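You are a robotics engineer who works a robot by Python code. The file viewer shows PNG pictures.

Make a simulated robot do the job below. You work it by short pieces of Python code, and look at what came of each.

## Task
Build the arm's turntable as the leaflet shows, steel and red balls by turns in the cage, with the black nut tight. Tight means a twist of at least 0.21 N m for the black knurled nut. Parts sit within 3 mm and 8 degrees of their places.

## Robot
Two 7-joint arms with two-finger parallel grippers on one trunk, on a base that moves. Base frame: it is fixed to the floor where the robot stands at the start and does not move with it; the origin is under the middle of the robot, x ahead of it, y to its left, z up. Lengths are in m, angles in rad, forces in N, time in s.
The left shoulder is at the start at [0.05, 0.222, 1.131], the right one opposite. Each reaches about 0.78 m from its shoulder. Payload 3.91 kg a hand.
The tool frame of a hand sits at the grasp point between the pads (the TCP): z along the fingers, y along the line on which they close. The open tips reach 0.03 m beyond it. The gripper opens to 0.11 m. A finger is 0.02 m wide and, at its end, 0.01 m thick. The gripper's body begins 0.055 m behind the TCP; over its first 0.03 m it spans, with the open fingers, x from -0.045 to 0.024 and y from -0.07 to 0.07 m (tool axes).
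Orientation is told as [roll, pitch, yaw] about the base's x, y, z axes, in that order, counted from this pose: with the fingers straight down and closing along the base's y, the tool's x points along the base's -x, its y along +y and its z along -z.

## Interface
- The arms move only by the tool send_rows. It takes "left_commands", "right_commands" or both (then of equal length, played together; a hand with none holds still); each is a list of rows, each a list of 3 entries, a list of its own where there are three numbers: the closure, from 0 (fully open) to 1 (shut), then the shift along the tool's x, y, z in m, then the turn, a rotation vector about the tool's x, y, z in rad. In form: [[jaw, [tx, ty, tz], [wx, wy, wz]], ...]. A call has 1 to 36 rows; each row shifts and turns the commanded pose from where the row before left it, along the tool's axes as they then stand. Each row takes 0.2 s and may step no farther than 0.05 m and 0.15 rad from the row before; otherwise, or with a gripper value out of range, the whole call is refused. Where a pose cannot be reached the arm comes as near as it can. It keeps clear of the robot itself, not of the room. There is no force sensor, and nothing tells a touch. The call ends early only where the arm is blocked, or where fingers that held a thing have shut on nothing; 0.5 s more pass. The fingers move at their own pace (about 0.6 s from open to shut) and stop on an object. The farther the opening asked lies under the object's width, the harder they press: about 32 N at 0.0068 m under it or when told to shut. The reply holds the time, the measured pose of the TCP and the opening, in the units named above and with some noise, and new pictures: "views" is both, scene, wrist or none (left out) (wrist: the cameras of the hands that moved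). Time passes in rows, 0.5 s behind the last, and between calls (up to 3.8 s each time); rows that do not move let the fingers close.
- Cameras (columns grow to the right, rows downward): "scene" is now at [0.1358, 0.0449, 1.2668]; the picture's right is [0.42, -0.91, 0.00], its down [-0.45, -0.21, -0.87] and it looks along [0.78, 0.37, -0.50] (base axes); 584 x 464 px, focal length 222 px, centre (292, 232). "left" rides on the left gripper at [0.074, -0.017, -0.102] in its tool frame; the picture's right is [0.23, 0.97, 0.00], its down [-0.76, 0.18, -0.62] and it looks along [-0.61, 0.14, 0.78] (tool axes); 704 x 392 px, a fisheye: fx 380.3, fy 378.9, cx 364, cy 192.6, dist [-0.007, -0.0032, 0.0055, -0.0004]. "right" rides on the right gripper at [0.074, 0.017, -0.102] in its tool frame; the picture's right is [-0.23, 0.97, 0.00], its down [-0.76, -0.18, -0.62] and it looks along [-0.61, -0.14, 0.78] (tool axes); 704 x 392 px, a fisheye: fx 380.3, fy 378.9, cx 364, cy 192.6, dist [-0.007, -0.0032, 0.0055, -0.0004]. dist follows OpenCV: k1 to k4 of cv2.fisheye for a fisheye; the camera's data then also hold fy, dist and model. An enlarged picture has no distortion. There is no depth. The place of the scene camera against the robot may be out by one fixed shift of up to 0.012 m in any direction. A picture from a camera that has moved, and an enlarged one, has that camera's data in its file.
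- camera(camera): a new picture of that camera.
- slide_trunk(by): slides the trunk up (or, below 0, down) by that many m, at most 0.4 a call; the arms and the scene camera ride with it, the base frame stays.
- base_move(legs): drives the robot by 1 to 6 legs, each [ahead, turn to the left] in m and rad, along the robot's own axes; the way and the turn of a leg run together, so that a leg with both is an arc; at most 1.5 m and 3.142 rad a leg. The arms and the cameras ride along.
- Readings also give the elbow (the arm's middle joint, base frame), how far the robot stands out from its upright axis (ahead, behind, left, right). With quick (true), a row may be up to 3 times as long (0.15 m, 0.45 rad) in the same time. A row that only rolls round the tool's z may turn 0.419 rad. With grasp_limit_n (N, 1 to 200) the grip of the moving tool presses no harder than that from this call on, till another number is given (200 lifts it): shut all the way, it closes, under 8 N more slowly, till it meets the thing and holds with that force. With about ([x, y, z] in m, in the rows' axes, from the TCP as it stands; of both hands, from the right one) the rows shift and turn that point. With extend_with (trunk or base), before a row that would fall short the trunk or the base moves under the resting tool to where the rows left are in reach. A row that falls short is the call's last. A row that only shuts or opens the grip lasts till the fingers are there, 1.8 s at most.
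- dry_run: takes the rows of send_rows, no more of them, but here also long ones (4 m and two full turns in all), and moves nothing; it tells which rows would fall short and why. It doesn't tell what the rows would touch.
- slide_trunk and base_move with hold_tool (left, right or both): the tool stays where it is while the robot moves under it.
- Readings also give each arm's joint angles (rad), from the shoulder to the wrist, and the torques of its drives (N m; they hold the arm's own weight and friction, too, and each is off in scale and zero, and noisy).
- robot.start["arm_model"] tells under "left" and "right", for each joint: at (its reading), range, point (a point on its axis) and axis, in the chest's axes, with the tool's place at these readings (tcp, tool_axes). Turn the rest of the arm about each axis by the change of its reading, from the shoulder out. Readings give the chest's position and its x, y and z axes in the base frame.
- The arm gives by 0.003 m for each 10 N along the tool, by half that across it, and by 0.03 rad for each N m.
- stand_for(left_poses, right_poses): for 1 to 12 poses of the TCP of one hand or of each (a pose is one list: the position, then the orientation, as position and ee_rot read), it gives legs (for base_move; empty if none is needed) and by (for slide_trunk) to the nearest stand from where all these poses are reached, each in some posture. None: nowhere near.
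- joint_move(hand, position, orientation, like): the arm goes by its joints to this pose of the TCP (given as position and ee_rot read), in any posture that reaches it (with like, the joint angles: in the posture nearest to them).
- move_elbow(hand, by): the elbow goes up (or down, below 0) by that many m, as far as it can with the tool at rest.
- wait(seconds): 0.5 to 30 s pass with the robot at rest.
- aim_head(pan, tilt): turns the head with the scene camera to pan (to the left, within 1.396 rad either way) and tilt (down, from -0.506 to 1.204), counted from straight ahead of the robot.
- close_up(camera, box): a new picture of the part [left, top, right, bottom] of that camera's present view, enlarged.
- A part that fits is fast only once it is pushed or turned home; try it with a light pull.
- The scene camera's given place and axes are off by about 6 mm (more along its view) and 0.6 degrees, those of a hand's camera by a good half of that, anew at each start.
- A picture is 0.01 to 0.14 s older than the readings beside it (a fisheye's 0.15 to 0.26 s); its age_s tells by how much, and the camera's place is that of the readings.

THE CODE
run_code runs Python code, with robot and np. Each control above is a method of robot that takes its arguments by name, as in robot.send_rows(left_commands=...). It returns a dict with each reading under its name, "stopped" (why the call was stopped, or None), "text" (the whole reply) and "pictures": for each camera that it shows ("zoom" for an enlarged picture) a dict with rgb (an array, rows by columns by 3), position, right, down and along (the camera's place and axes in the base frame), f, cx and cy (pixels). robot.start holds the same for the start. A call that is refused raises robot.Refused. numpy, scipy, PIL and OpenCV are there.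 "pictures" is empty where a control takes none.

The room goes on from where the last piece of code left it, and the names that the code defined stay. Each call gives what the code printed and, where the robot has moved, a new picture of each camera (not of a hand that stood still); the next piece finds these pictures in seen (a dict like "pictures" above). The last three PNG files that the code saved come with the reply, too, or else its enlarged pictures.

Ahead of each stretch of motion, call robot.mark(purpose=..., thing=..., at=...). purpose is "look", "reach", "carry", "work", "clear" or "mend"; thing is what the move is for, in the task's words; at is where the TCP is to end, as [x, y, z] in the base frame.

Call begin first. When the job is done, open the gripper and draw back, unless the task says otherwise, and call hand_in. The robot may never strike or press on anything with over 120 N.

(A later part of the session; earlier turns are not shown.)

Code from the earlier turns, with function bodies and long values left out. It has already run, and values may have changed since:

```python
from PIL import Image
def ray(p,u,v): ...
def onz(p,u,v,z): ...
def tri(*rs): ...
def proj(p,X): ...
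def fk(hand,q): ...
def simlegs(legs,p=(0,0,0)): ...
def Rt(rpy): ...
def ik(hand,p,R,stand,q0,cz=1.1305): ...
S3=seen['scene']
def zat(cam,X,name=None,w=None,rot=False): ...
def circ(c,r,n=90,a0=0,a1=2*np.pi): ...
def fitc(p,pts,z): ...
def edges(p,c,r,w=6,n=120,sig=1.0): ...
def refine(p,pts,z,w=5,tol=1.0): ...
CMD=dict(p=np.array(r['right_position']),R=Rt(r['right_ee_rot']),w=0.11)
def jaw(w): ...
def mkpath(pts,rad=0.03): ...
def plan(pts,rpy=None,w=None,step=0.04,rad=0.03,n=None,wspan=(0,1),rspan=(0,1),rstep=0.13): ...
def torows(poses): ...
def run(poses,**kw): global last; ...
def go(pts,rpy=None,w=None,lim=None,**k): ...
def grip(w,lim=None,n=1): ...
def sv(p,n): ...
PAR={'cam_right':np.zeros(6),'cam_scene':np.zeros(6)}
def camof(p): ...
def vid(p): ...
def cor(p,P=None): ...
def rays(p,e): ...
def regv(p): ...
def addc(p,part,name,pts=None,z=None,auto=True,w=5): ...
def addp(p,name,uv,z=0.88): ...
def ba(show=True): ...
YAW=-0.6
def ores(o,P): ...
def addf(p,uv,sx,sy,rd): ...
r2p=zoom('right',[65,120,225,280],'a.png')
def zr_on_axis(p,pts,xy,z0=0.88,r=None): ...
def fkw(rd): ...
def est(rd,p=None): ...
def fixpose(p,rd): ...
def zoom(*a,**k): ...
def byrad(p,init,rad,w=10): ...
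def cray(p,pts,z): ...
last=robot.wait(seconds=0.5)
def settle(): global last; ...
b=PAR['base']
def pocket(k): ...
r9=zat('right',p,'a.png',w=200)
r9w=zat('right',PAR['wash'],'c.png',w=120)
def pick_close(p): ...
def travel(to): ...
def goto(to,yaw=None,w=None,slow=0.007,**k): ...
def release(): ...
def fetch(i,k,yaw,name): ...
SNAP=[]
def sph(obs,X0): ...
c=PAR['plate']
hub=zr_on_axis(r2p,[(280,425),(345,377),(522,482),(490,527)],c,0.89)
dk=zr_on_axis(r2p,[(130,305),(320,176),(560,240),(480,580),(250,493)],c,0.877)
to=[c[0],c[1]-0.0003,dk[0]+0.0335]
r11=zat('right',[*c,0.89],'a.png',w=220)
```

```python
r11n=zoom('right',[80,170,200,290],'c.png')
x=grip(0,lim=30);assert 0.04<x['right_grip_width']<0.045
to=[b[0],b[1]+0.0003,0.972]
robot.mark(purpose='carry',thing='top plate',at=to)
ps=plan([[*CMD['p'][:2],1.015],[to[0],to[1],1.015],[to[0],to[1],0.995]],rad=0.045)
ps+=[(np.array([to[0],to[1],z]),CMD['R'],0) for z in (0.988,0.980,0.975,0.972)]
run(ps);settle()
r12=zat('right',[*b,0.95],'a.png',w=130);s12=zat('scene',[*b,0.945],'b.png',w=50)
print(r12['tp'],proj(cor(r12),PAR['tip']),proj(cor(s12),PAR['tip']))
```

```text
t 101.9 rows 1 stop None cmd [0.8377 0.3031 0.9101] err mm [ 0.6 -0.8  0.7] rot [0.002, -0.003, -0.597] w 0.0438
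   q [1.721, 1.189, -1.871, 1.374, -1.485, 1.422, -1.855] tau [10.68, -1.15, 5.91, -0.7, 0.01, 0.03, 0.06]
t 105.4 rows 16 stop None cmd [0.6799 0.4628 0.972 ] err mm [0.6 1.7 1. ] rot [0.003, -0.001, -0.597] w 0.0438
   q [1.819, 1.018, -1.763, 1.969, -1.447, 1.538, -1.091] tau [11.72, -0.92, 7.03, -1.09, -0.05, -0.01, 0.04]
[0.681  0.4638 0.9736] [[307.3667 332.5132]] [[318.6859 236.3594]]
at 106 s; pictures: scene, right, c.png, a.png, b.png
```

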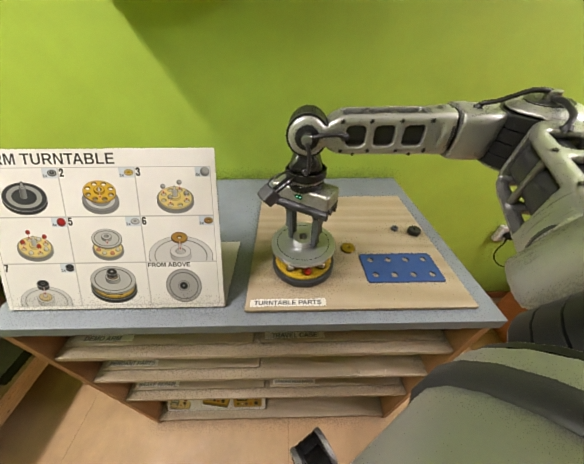

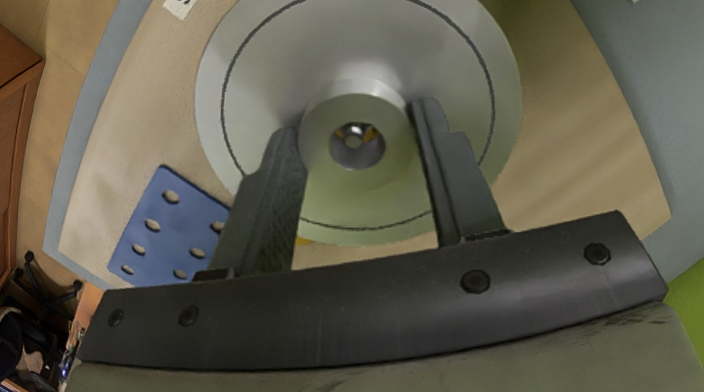

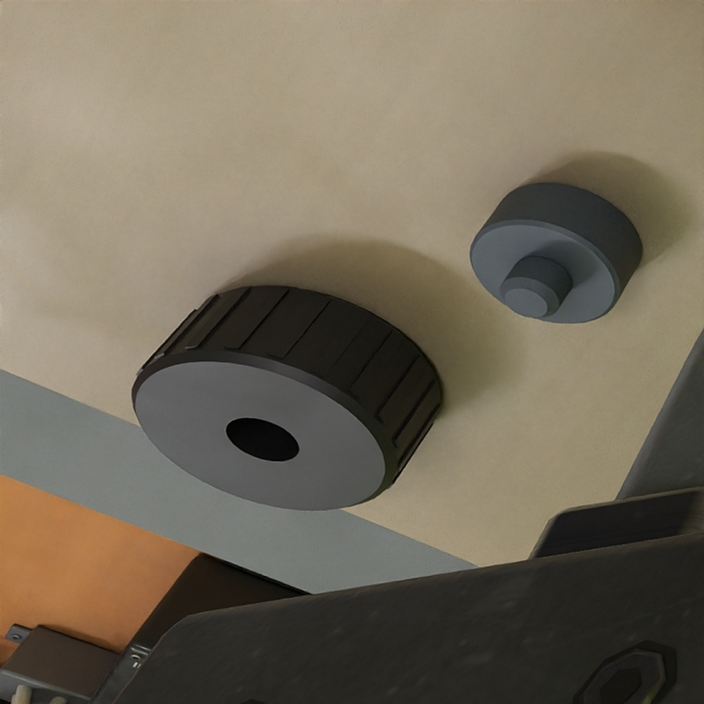

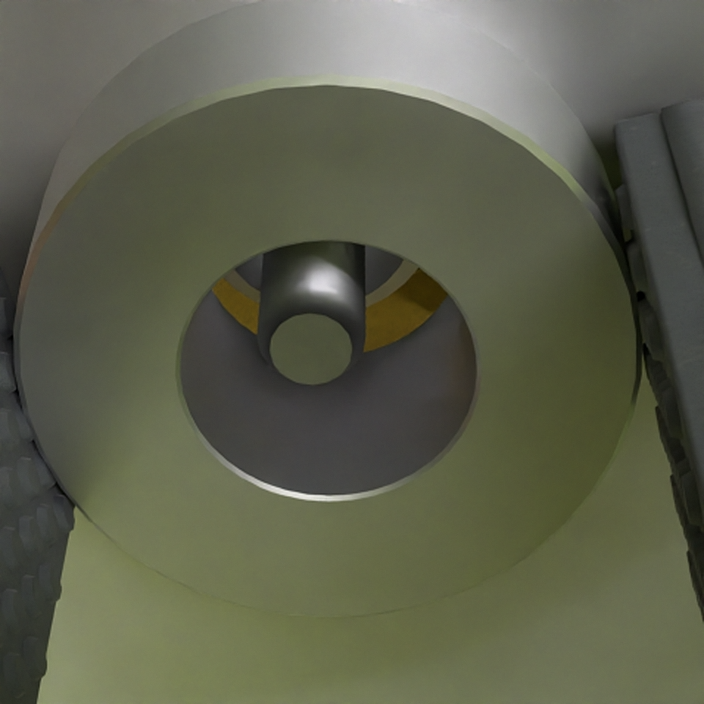

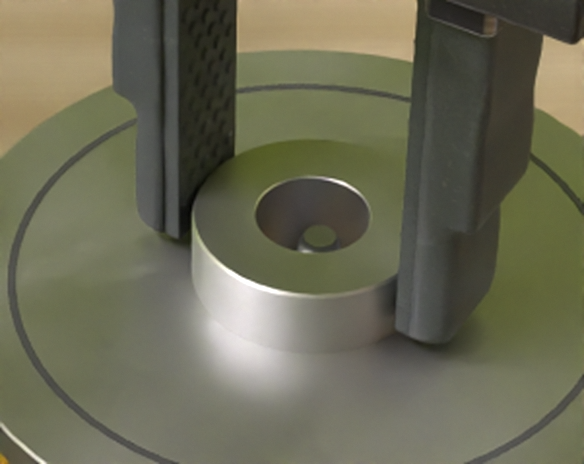

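```python
def cray2(p,pts,z):
    q=cor(p);c=fitc(q,pts,z);d=c[:3]-q['position'];return q['position'],d/np.linalg.norm(d)
H=tri(cray2(r12,[(177,372),(328,239),(479,368),(328,501)],0.952),cray2(s12,[(255,214),(313,176),(372,215),(314,253)],0.952))
T=tri(ray(cor(r12),311,349),ray(cor(s12),319,236));d=T[0]-H[0];print(H,T,d)
assert np.linalg.norm(d[:2])<0.003
t=CMD['p'][:2]+d[:2]
zend=CMD['p'][2]-((H[0][2]-0.0205)-0.9052);print(zend)
robot.mark(purpose='carry',thing='top plate',at=[t[0],t[1],zend])
go([[*t,0.9705],[*t,zend]],step=0.007);settle()
r13=zat('right',[*b,0.925],'a.png',w=200);s13=zat('scene',[*b,0.91],'b.png',w=80)
print(r13['tp'],last['right_joint torques'])
```

```text
(array([0.6816, 0.4632, 0.9517]), [0.0003620799950123835, 0.00036207999501252047]) (array([0.681 , 0.462 , 0.9469]), [0.000478130794738121, 0.0004781307947381121]) [-0.0006 -0.0012 -0.0048]
0.9460088359404996
t 107.4 rows 6 stop None cmd [0.6793 0.4616 0.946 ] err mm [ 1.4 -0.1  2.4] rot [0.001, -0.003, -0.595] w 0.0438
   q [1.766, 1.026, -1.785, 1.979, -1.501, 1.487, -1.087] tau [10.94, -0.36, 6.5, -0.86, -0.03, 0.11, 0.07]
[0.6809 0.4619 0.9483] [11.21, -0.23, 6.39, -0.66, -0.02, 0.11, 0.05]
at 108 s; pictures: scene, right, a.png, b.png
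```

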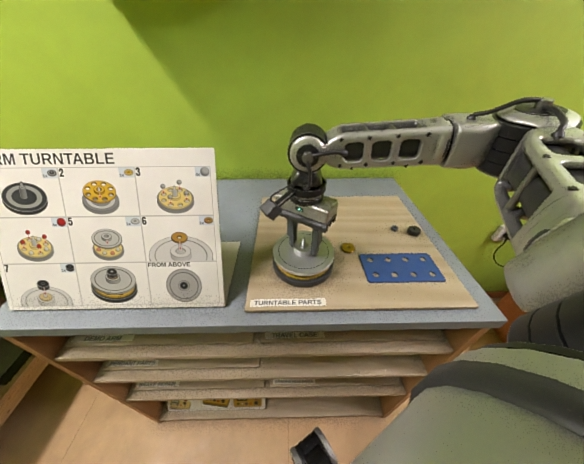

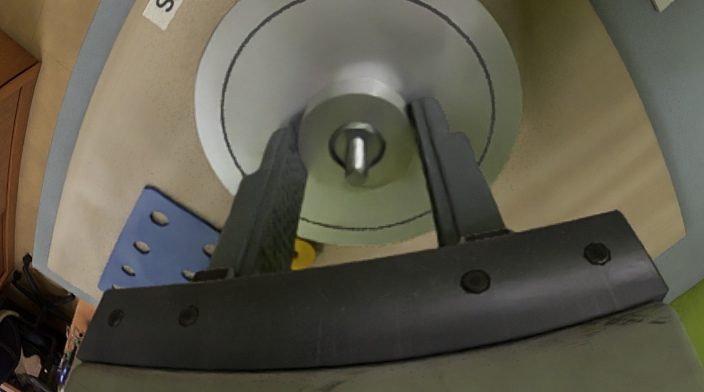

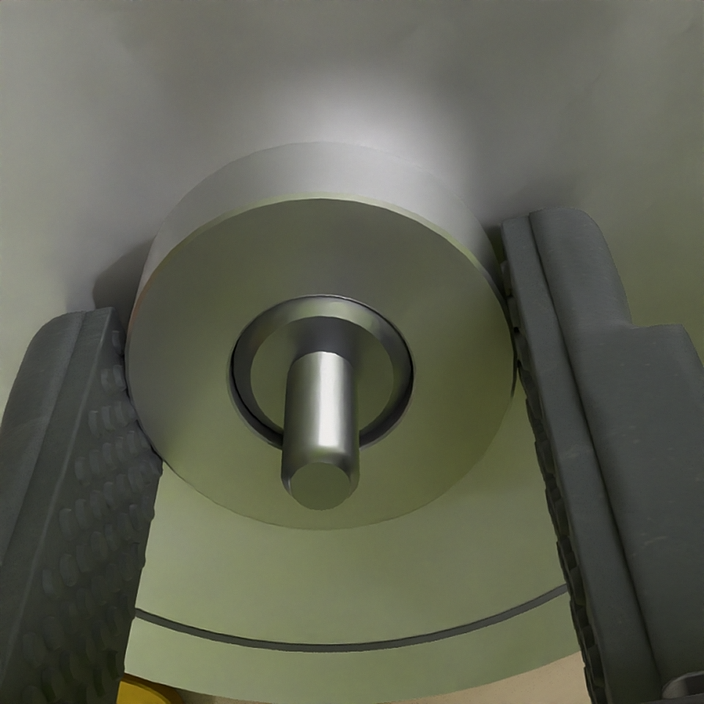

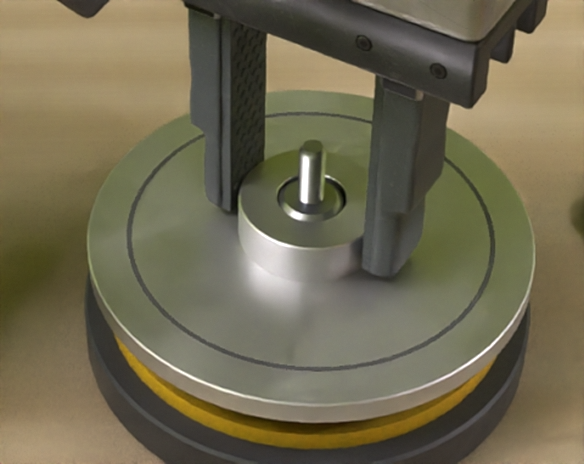

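```python
print('mat',onz(cor(r9),544,312,0.872),onz(cor(r9),470,425,0.872),onz(cor(r9),228,637,0.872))
print(refine(cor(r9w),[(133,400),(370,189),(516,315),(275,534)],0.8738)[0],fitc(cor(r9w),[(261,382),(330,316),(383,360),(310,428)],0.8738))
wsh=PAR['wash'][:2]
print('bottom',zr_on_axis(r9w,[(345,163),(200,228)],wsh,0.87,0.017))
robot.mark(purpose='clear',thing='top plate',at=[t[0],t[1],0.995]);grip(0.056)
to=[wsh[0],wsh[1],0.910]
robot.mark(purpose='reach',thing='brass washer',at=to)
ps=plan([[*t,1.005],[*wsh,0.985],[*wsh,0.916]],[0,0,-0.25],0.044,rad=0.03,wspan=(0.25,0.7),rspan=(0.2,0.85))
ps+=[(np.array([*wsh,z]),ps[-1][1],0.044) for z in (0.912,0.910)]
run(ps);settle()
r14=zat('right',[*wsh,0.874],'a.png',w=170);s14=zat('scene',[*wsh,0.876],'b.png',w=45);s14b=zat('scene',[*b,0.91],'c.png',w=80)
print(r14['tp'],proj(cor(r14),PAR['wash']))
```

```text
mat [0.6982 0.3251 0.872 ] [0.7031 0.3066 0.872 ] [0.7019 0.2534 0.872 ]
[0.7261 0.3448 0.8738 0.0166] [0.7261 0.3449 0.8738 0.0054]
bottom [0.8705 0.02  ]
t 108.4 rows 1 stop None cmd [0.6793 0.4616 0.946 ] err mm [ 1.5 -0.1  2.4] rot [0.003, -0.004, -0.596] w 0.0556
   q [1.765, 1.026, -1.785, 1.979, -1.501, 1.487, -1.087] tau [10.41, -0.81, 5.88, -0.62, 0.01, 0.05, 0.06]
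t 110.7 rows 10 stop None cmd [0.7255 0.3442 0.91  ] err mm [0.1 0.2 1.4] rot [-0.005, -0.001, -0.25] w 0.0446
   q [1.689, 1.347, -1.805, 1.918, -1.588, 1.454, -1.805] tau [8.19, -1.05, 5.84, -0.13, -0.08, -0.03, 0.11]
[0.7262 0.3444 0.9118] [[320.7398 366.509 ]]
at 111 s; pictures: scene, right, a.png, b.png, c.png
```

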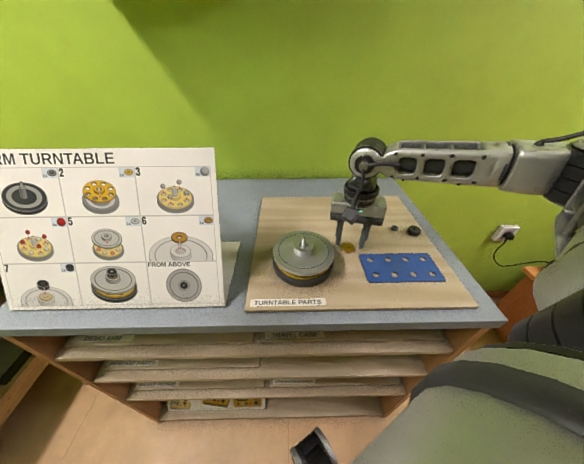

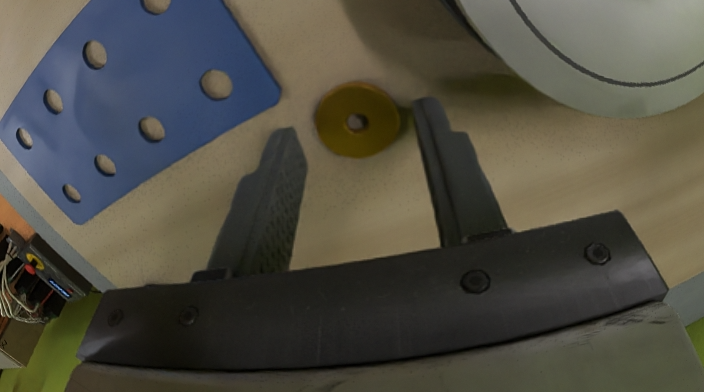

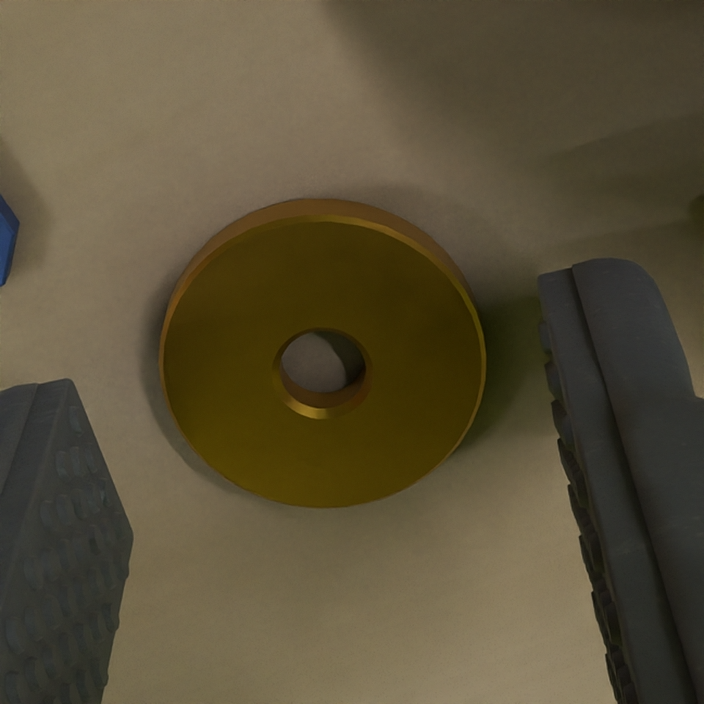

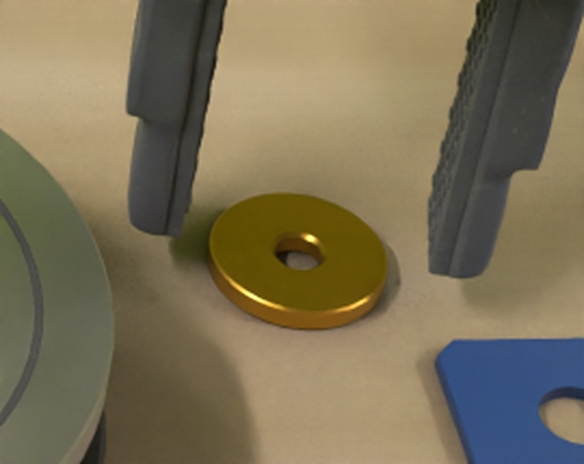

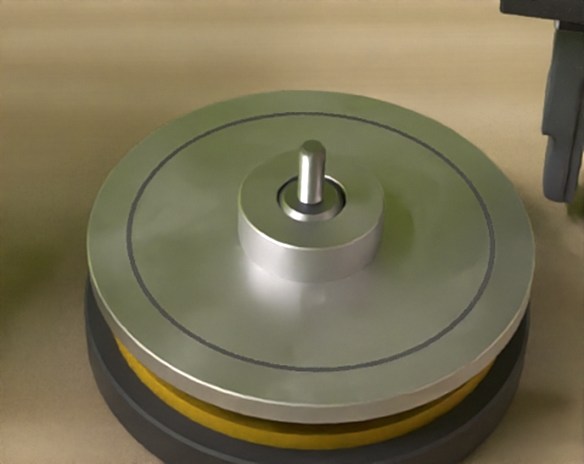

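```python
cw=refine(cor(r14),[(166,365),(320,222),(481,362),(322,506)],0.8738)[0];print(cw)
print('outer',fitc(cor(r14),[(160,362),(320,214),(487,360),(200,268),(440,258)],0.8732))
print('bottom',zr_on_axis(r14,[(320,198),(230,225),(410,222)],cw[:2],0.87,0.0172))
print('hole',fitc(cor(r14),[(280,370),(322,407),(366,370),(322,330)],0.873))
cs=refine(cor(s14),[(210,240),(285,193),(387,262),(310,311)],0.8738)[0];print(cs,zr_on_axis(s14,[(308,329)],cs[:2],0.87,0.0172))
q=cor(s14)
for sy,uv in ((1,(181,236)),(-1,(429,272))):
    print(proj(q,r14['tp']+r14['tR']@np.array([0.0095,sy*(0.0223+0.0009),0.0298])),uv)
print(zr_on_axis(s14b,[(238,200),(311,248),(384,200),(345,157)],b,0.926),refine(cor(s14b),[(128,240),(310,113),(493,240),(310,369)],0.912)[0])
```

```text
[0.7263 0.3439 0.8738 0.0166]
outer [0.7264 0.3441 0.8732 0.0171]
bottom [0.8694 0.02  ]
hole [0.7262 0.3441 0.873  0.0045]
[0.7257 0.344  0.8738 0.0164] [0.8695 0.02  ]
[[178.9056 233.4215]] (181, 236)
[[428.6983 268.935 ]] (429, 272)
[0.9271 0.0216] [0.6821 0.4618 0.912  0.0554]
at 111 s; pictures: none, as the robot has not moved
```

```python
to=[0.7256,0.3440,0.899]
robot.mark(purpose='reach',thing='brass washer',at=to)
go([to],n=3)
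z=est(last)[0][2];print(z)
assert z<0.9014
x=grip(0,lim=15)
r15=zat('right',[*wsh,0.874],'a.png',w=170);s15=zat('scene',[*wsh,0.876],'b.png',w=45)
print(r15['tp'])
```

```text
t 112.0 rows 3 stop None cmd [0.7256 0.344  0.899 ] err mm [0.5 1.  0.7] rot [-0.005, -0.001, -0.25] w 0.0446
   q [1.665, 1.344, -1.815, 1.913, -1.604, 1.424, -1.805] tau [8.24, -0.74, 5.92, -0.26, -0.04, -0.01, 0.03]
0.900620405601814
t 113.2 rows 1 stop None cmd [0.7256 0.344  0.899 ] err mm [0.5 1.  0.7] rot [-0.005, -0.001, -0.25] w 0.0328
   q [1.665, 1.344, -1.815, 1.913, -1.606, 1.422, -1.805] tau [8.51, -0.3, 5.9, -0.15, -0.02, 0.04, 0.05]
[0.7268 0.3445 0.9006]
at 113 s; pictures: scene, right, a.png, b.png
```

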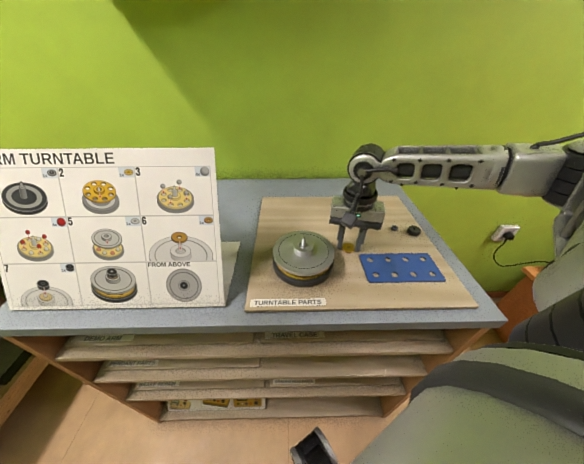

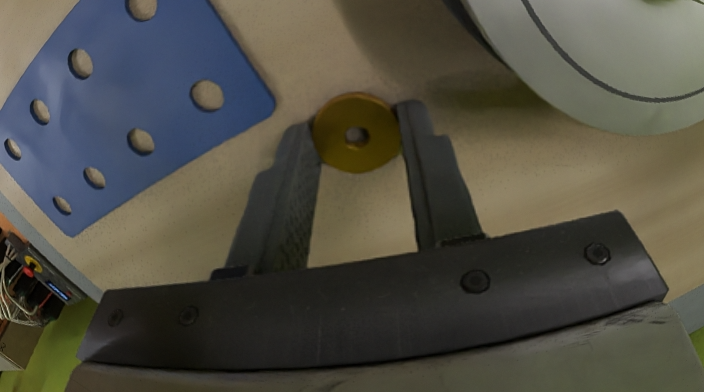

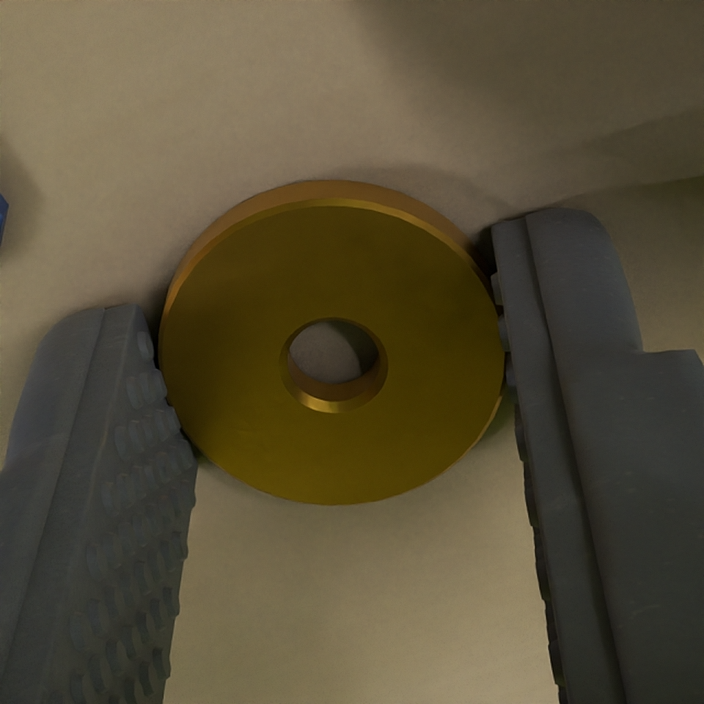

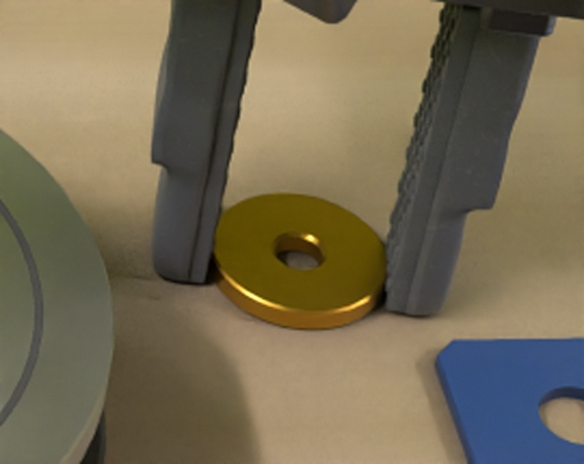

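```python
to=[b[0],b[1]-0.0002,0.9825]
robot.mark(purpose='carry',thing='brass washer',at=to)
ps=plan([[*CMD['p'][:2],1.005],[to[0],to[1],1.005],[to[0],to[1],0.989]],[0,0,YAW],rad=0.035,rspan=(0.15,0.9))
ps+=[(np.array([to[0],to[1],z]),ps[-1][1],0) for z in (0.985,0.9825)]
run(ps);settle()
r16=zat('right',[*b,0.945],'a.png',w=170);s16=zat('scene',[*b,0.94],'b.png',w=50)
print(r16['tp'],proj(cor(r16),PAR['tip']),proj(cor(s16),PAR['tip']))
```

```text
t 115.6 rows 10 stop None cmd [0.6799 0.4623 0.9825] err mm [-0.2  0.9  1.4] rot [0.0, -0.001, -0.6] w 0.0328
   q [1.841, 1.019, -1.754, 1.967, -1.424, 1.56, -1.089] tau [10.29, -0.9, 5.97, -1.01, -0.07, -0.03, 0.06]
[0.6804 0.463  0.9843] [[315.771  376.4627]] [[318.6878 215.4686]]
at 116 s; pictures: scene, right, a.png, b.png
```

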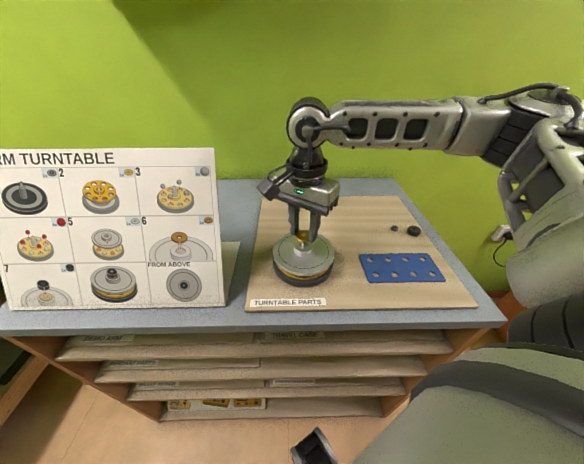

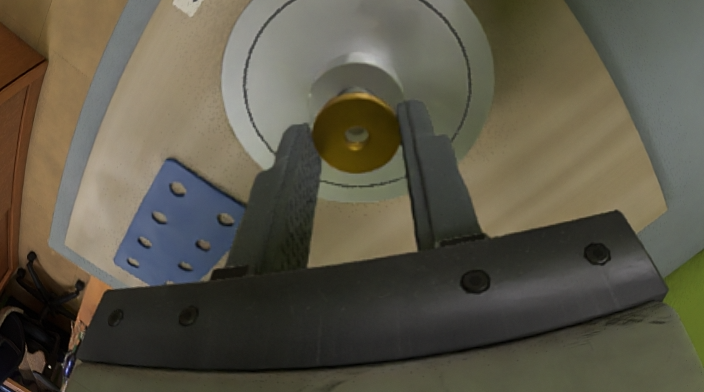

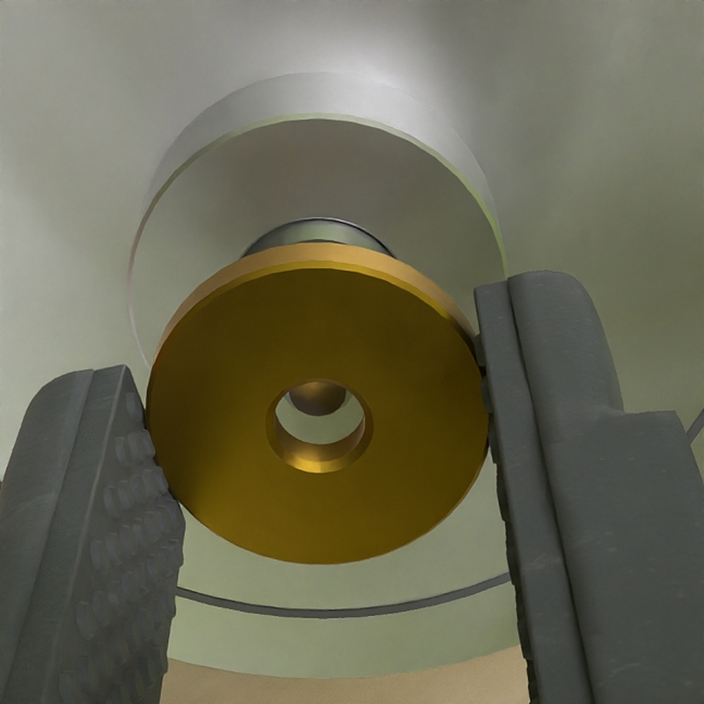

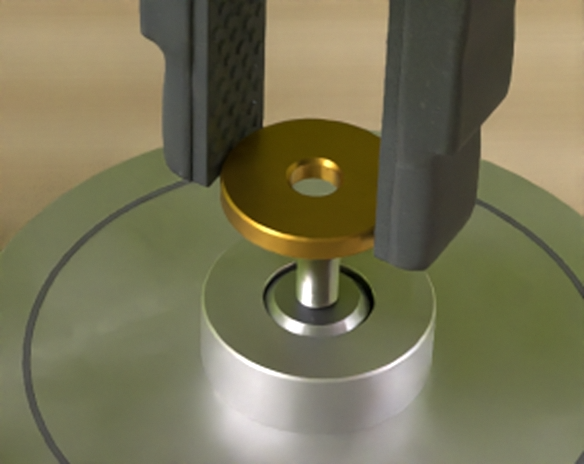

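```python
H=tri(cray(r16,[(148,412),(319,267),(488,410),(320,564)],0.957),cray(s16,[(220,178),(310,118),(310,238),(240,215)],0.957))
H2=tri(ray(cor(r16),319.5,425.5),ray(cor(s16),315,176))
Hb=tri(cray(r16,[(133,290),(317,119),(502,275),(190,165)],0.927),cray(s16,[(202,298),(318,380),(436,298),(235,357)],0.927))
T=tri(ray(cor(r16),318,390),ray(cor(s16),319.5,215.5))
print(H,H2,Hb,T,sep='\n')
print(Hb[0]-H[0],T[0]-H2[0])
```

```text
(array([0.6802, 0.4631, 0.957 ]), [0.000587813846735888, 0.0005878138467359085])
(array([0.6803, 0.4631, 0.9568]), [0.00045009642155373564, 0.0004500964215537913])
(array([0.6814, 0.4613, 0.926 ]), [0.0005396999775762006, 0.0005396999775762614])
(array([0.6812, 0.4618, 0.9466]), [0.0005563214641919788, 0.0005563214641918006])
[ 0.0011 -0.0018 -0.031 ] [ 0.0009 -0.0013 -0.0102]
at 116 s; pictures: none, as the robot has not moved
```

```python
to=CMD['p']+[0.0009,-0.0014,-0.0045]
robot.mark(purpose='carry',thing='brass washer',at=[float(v) for v in to])
go([to],n=2);settle()
r17=zat('right',[*b,0.95],'a.png',w=117);s17=zat('scene',[*b,0.94],'b.png',w=50)
print(r17['tp'],proj(cor(r17),PAR['tip']),proj(cor(s17),PAR['tip']))
```

```text
t 116.8 rows 2 stop None cmd [0.6808 0.4609 0.978 ] err mm [1.  0.8 2.4] rot [0.002, -0.002, -0.601] w 0.0328
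   q [1.833, 1.025, -1.758, 1.965, -1.433, 1.553, -1.094] tau [10.26, -1.14, 5.85, -0.64, -0.11, -0.04, 0.09]
[0.6819 0.4619 0.9803] [[315.2323 331.6018]] [[318.6878 215.4686]]
at 117 s; pictures: scene, right, a.png, b.png
```

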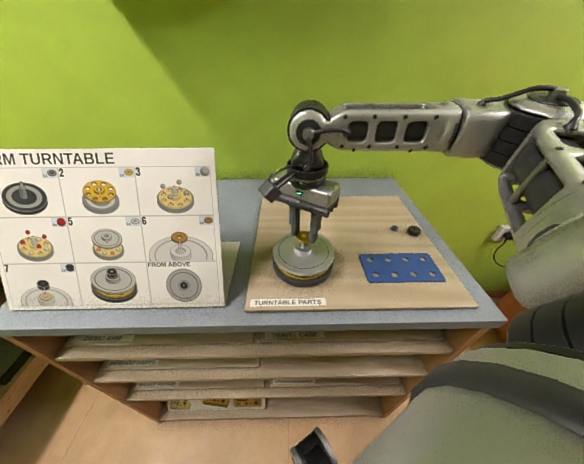

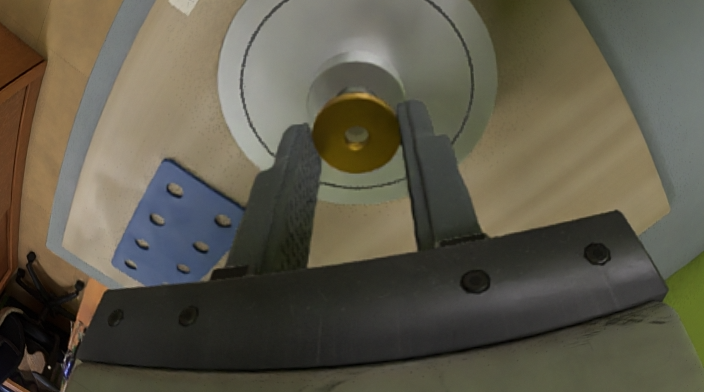

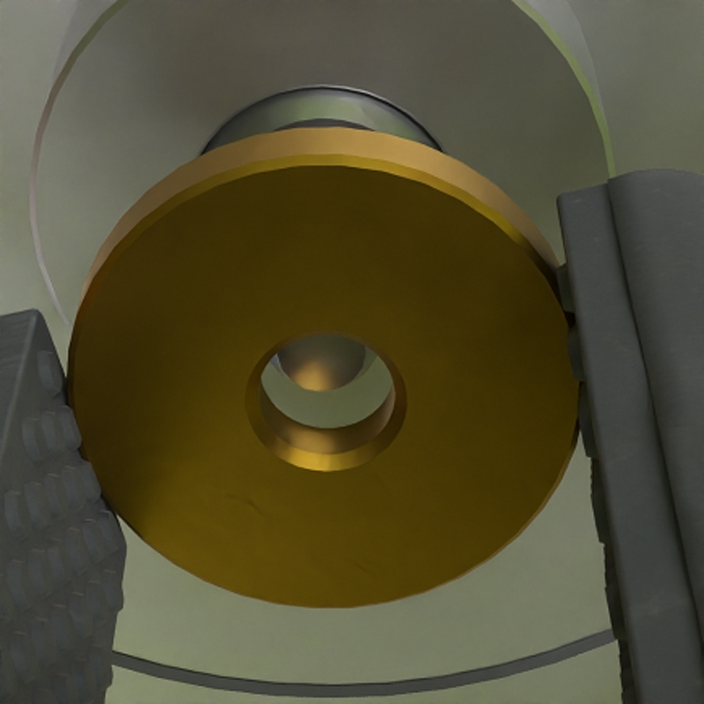

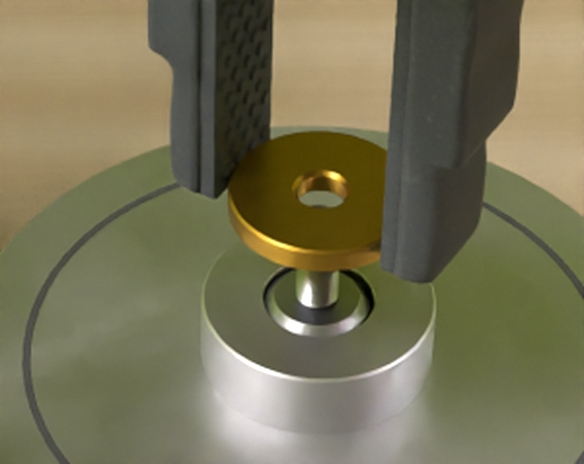

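```python
p0=CMD['p'].copy();to=p0+[-0.0004,-0.0002,-0.0215]
robot.mark(purpose='carry',thing='brass washer',at=[float(v) for v in to])
go([p0+[-0.0004,-0.0002,-0.001],to],step=0.005);settle()
r18=zat('right',[*b,0.932],'a.png',w=170);s18=zat('scene',[*b,0.94],'b.png',w=50)
print(r18['tp'])
```

```text
t 118.7 rows 6 stop None cmd [0.6804 0.4607 0.9565] err mm [-0.2  1.3  2.3] rot [0.001, -0.003, -0.601] w 0.0327
   q [1.787, 1.026, -1.775, 1.974, -1.477, 1.51, -1.089] tau [9.54, -0.38, 5.11, -0.63, 0.02, 0.06, 0.03]
[0.6814 0.4617 0.9588]
at 119 s; pictures: scene, right, a.png, b.png
```

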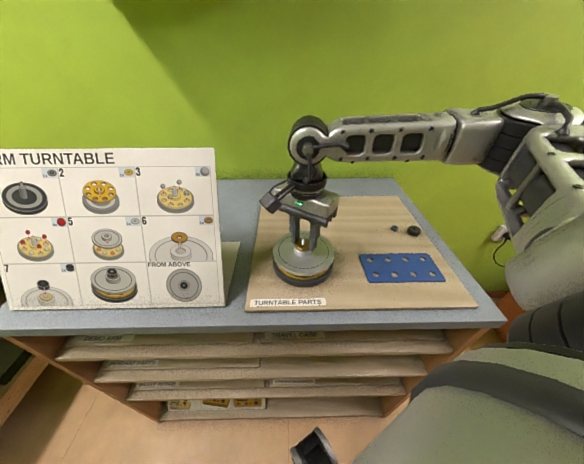

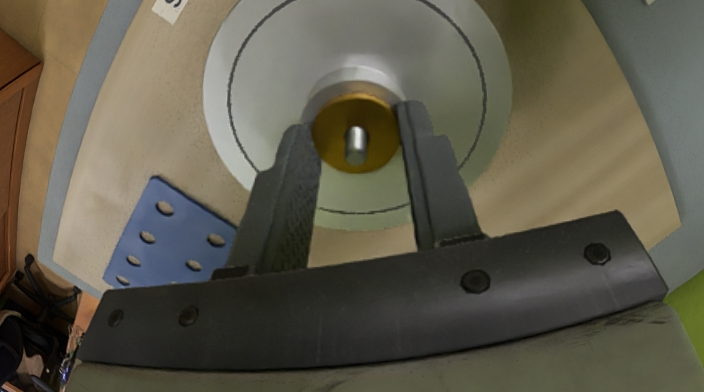

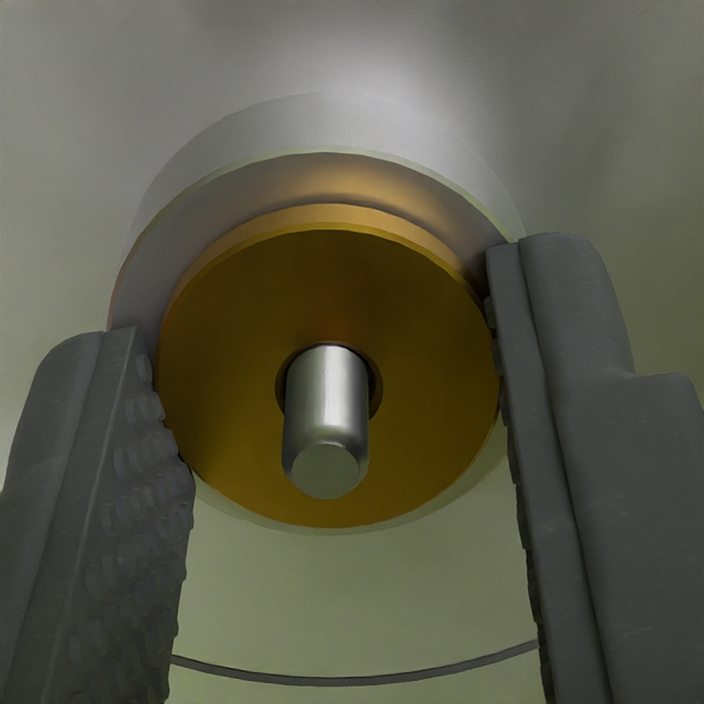

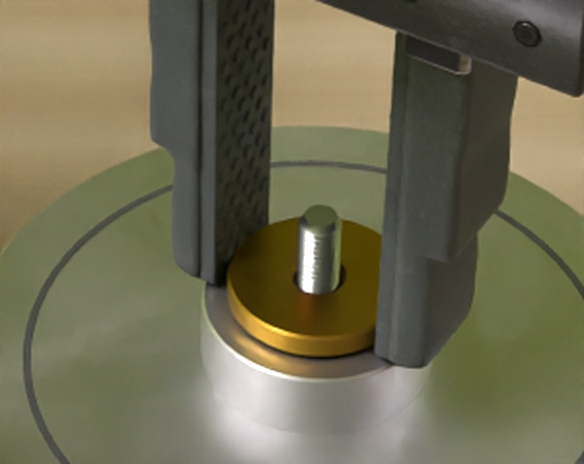

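```python
addp(r11n,'nutp',(262,440));addc(r11,'plate','hole',w=14);ba(('nutp',))
n0=PAR['nutp'];cn=refine(cor(r11n),[(136,400),(205,362),(385,465),(310,509)],n0[2])[0];print(cn)
print('bottom',zr_on_axis(r11n,[(260,285),(400,330)],cn[:2],0.87,cn[3]+0.001),'grey',fitc(cor(r11n),[(470,255),(525,220),(617,290),(570,323)],0.878))
print('leaflet',tri(ray(cor(S3),214,148),ray(robot.start['pictures']['scene'],205,185)),onz(cor(S3),226,306,0.863),onz(cor(S3),240,242,0.863))
robot.mark(purpose='clear',thing='brass washer',at=[0.68,0.461,1.0]);grip(0.046)
to=[n0[0]-0.0003,n0[1]-0.0003,0.921]
robot.mark(purpose='reach',thing='black nut',at=to)
ps=plan([[*CMD['p'][:2],1.005],[*to[:2],0.985],[*to[:2],0.927]],[0,0,YAW],0.048,rad=0.04,wspan=(0.25,0.7))
ps+=[(np.array([*to[:2],z]),ps[-1][1],0.048) for z in (0.923,0.921)]
run(ps);settle()
r19=zat('right',n0,'a.png',w=170);s19=zat('scene',n0,'b.png',w=50);s19b=zat('scene',[*b,0.94],'c.png',w=50)
print(r19['tp'],proj(cor(r19),n0))
```

```text
plate.hole 115 [0.8381 0.3019 0.8906 0.0104]
nutp [0.78   0.153  0.8825] sd mm [0.4 0.9 1.1]
bad [(51, 'plate.hole', 3.9)]
[0.78   0.153  0.8825 0.015 ]
bottom [0.8692 0.02  ] grey [0.796  0.2022 0.878  0.0087]
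leaflet (array([0.6615, 0.6012, 1.0896]), [0.05293965756713098, 0.0529396575671307]) [0.5762 0.623  0.863 ] [0.7652 0.6227 0.863 ]
t 119.7 rows 1 stop None cmd [0.6804 0.4607 0.9565] err mm [-0.2  0.7  0.9] rot [0.001, -0.003, -0.601] w 0.0465
   q [1.785, 1.031, -1.777, 1.976, -1.478, 1.508, -1.091] tau [10.31, -0.6, 5.98, -0.78, -0.01, 0.03, 0.04]
t 123.4 rows 17 stop None cmd [0.7797 0.1527 0.921 ] err mm [ 0.4 -0.2  2.5] rot [0.001, -0.001, -0.601] w 0.0465
   q [1.688, 1.627, -1.742, 1.539, -1.576, 1.515, -2.108] tau [5.78, -0.51, 6.13, -0.05, 0.0, 0.01, 0.08]
[0.7807 0.1527 0.9233] [[323.7343 367.6534]]
at 124 s; pictures: scene, right, a.png, b.png, c.png
```

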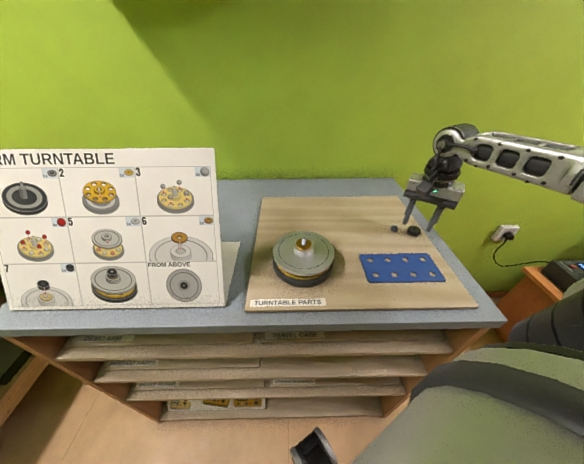

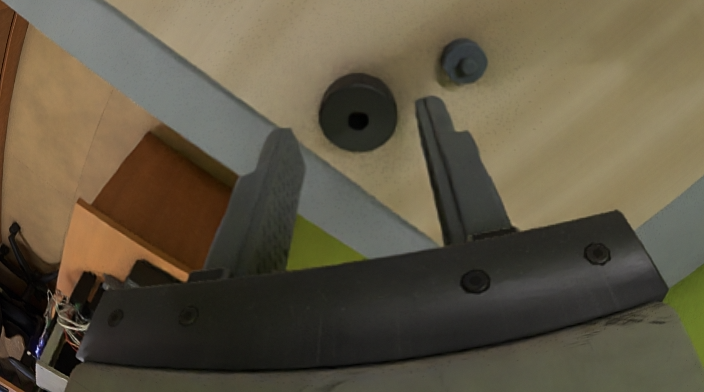

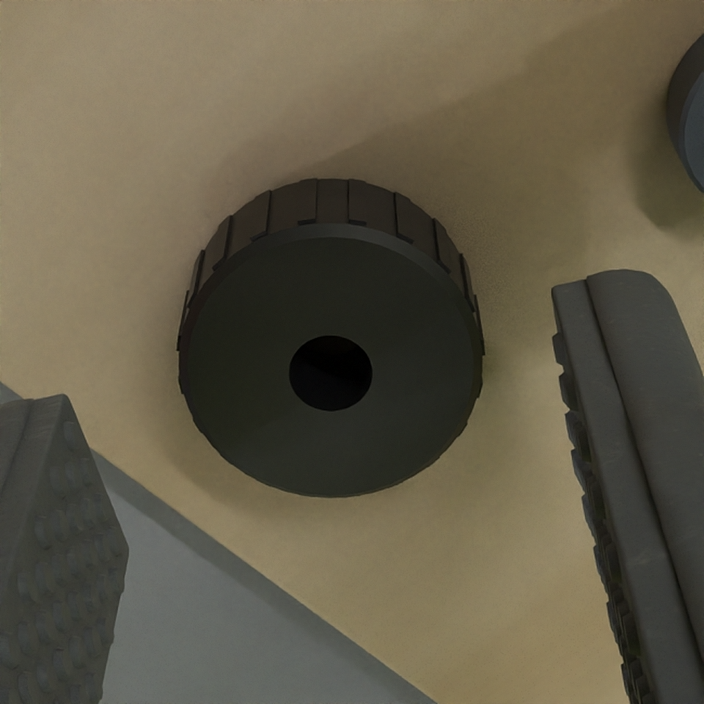

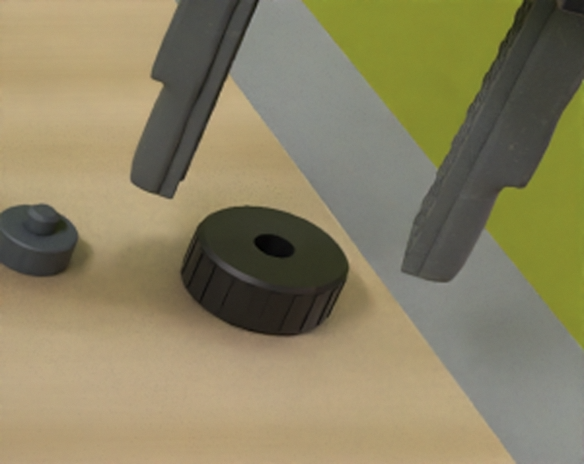

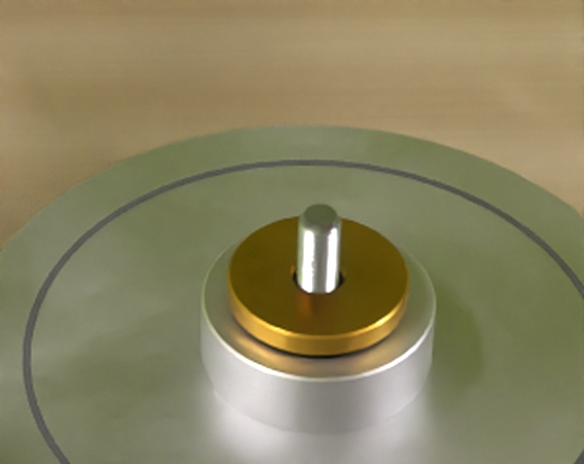

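```python
cn=refine(cor(r19),[(289,373),(331,336),(373,372),(331,411)],0.8828)[0];d=cn[:3]-r19['tp'];print(cn,d)
print(tri(ray(cor(r19),331,373),ray(cor(s19),274,245)))
to=CMD['p']+[d[0],d[1],-0.021]
robot.mark(purpose='reach',thing='black nut',at=[float(v) for v in to])
go([to],step=0.009)
x=grip(0,lim=20)
r20=zat('right',n0,'a.png',w=170);s20=zat('scene',n0,'b.png',w=50)
c2=refine(cor(r20),cn,0.8828,w=14)[0];print(c2,r20['tp'],r20['tR'].T@(c2[:3]-r20['tp']))
```

```text
[0.7809 0.1531 0.8828 0.0044] [ 0.0002  0.0003 -0.0405]
(array([0.7812, 0.1526, 0.8819]), [0.00022037476003282825, 0.00022037476003289192])
t 125.0 rows 4 stop None cmd [0.7799 0.153  0.9   ] err mm [0.7 1.6 3.1] rot [0.001, -0.003, -0.601] w 0.0465
   q [1.648, 1.618, -1.772, 1.534, -1.569, 1.443, -2.107] tau [5.87, -0.55, 6.06, -0.06, -0.02, 0.02, 0.07]
t 126.0 rows 1 stop None cmd [0.7799 0.153  0.9   ] err mm [0.7 1.8 3.1] rot [0.001, -0.003, -0.601] w 0.031
   q [1.648, 1.618, -1.772, 1.534, -1.569, 1.443, -2.107] tau [5.94, -0.34, 6.11, -0.2, -0.03, 0.06, 0.06]
[0.7813 0.1538 0.8828 0.0044] [0.781  0.1543 0.9026] [-0.0005 -0.0002  0.0198]
at 126 s; pictures: scene, right, a.png, b.png
```

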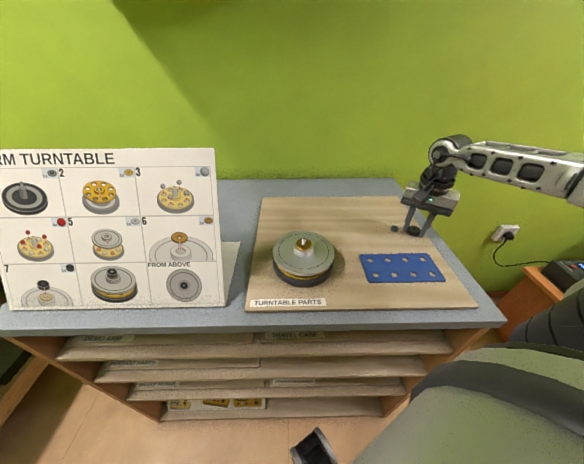

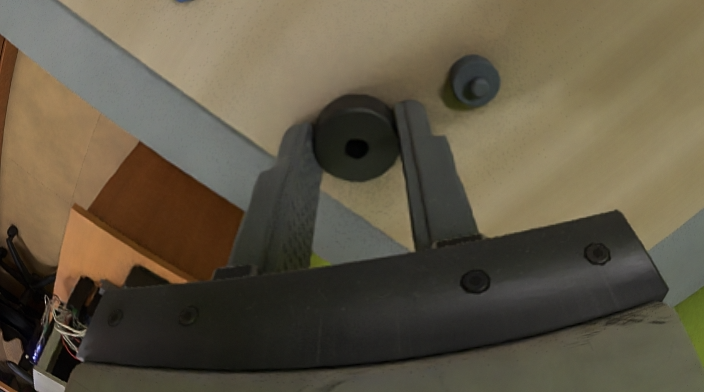

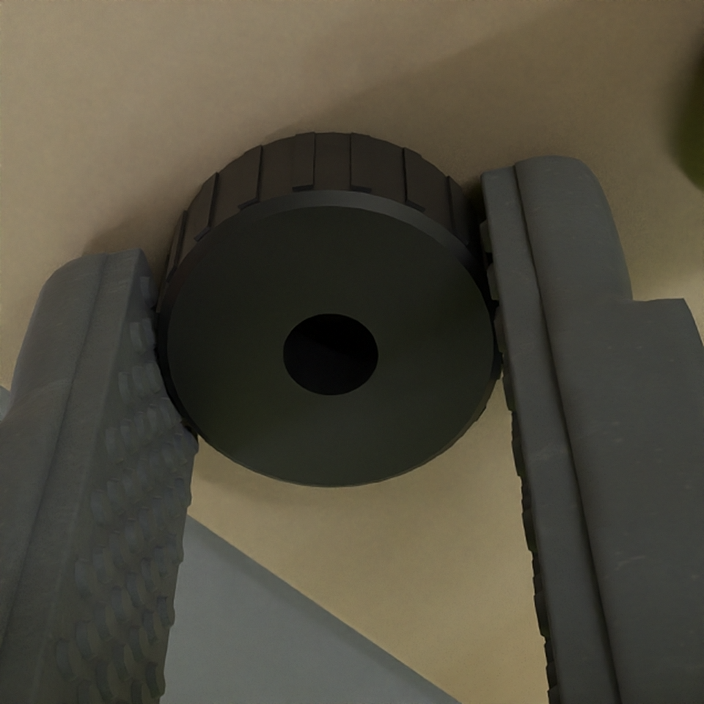

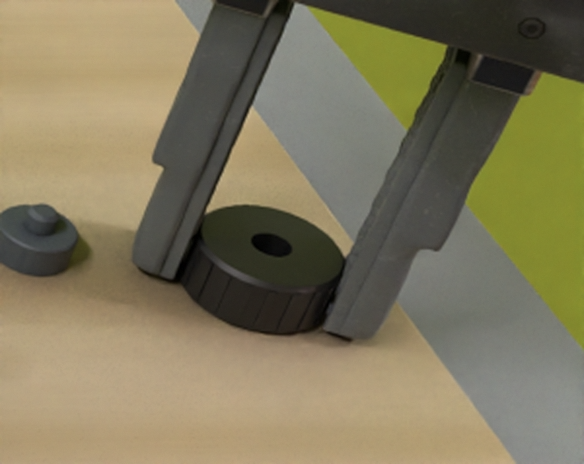

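```python
NO=r20['tR'].T@(c2[:3]-r20['tp'])
to=[0.6800,0.4610,0.983]
robot.mark(purpose='carry',thing='black nut',at=to)
ps=plan([[*CMD['p'][:2],0.99],[to[0],to[1],1.012],[to[0],to[1],0.990]],[0,0,0.7],rad=0.05,rspan=(0.12,0.92),rstep=0.145)
ps+=[(np.array([to[0],to[1],z]),ps[-1][1],0) for z in (0.986,0.983)]
print(robot.dry_run(right_commands=torows(ps))['text'])
run(ps);settle()
r21=zat('right',[*b,0.945],'a.png',w=170);s21=zat('scene',[*b,0.94],'b.png',w=50)
print(r21['tp'],r21['tp']+r21['tR']@NO)
```

```text
every row is in reach
t 129.9 rows 18 stop None cmd [0.68  0.461 0.983] err mm [0.1 1.  1.2] rot [0.001, -0.004, 0.696] w 0.031
   q [1.735, 1.03, -1.623, 1.965, -1.461, 1.616, -2.384] tau [10.3, 0.0, 5.92, -0.62, -0.07, 0.0, 0.01]
[0.6811 0.462  0.9847] [0.6816 0.4622 0.9649]
at 130 s; pictures: scene, right, a.png, b.png
```

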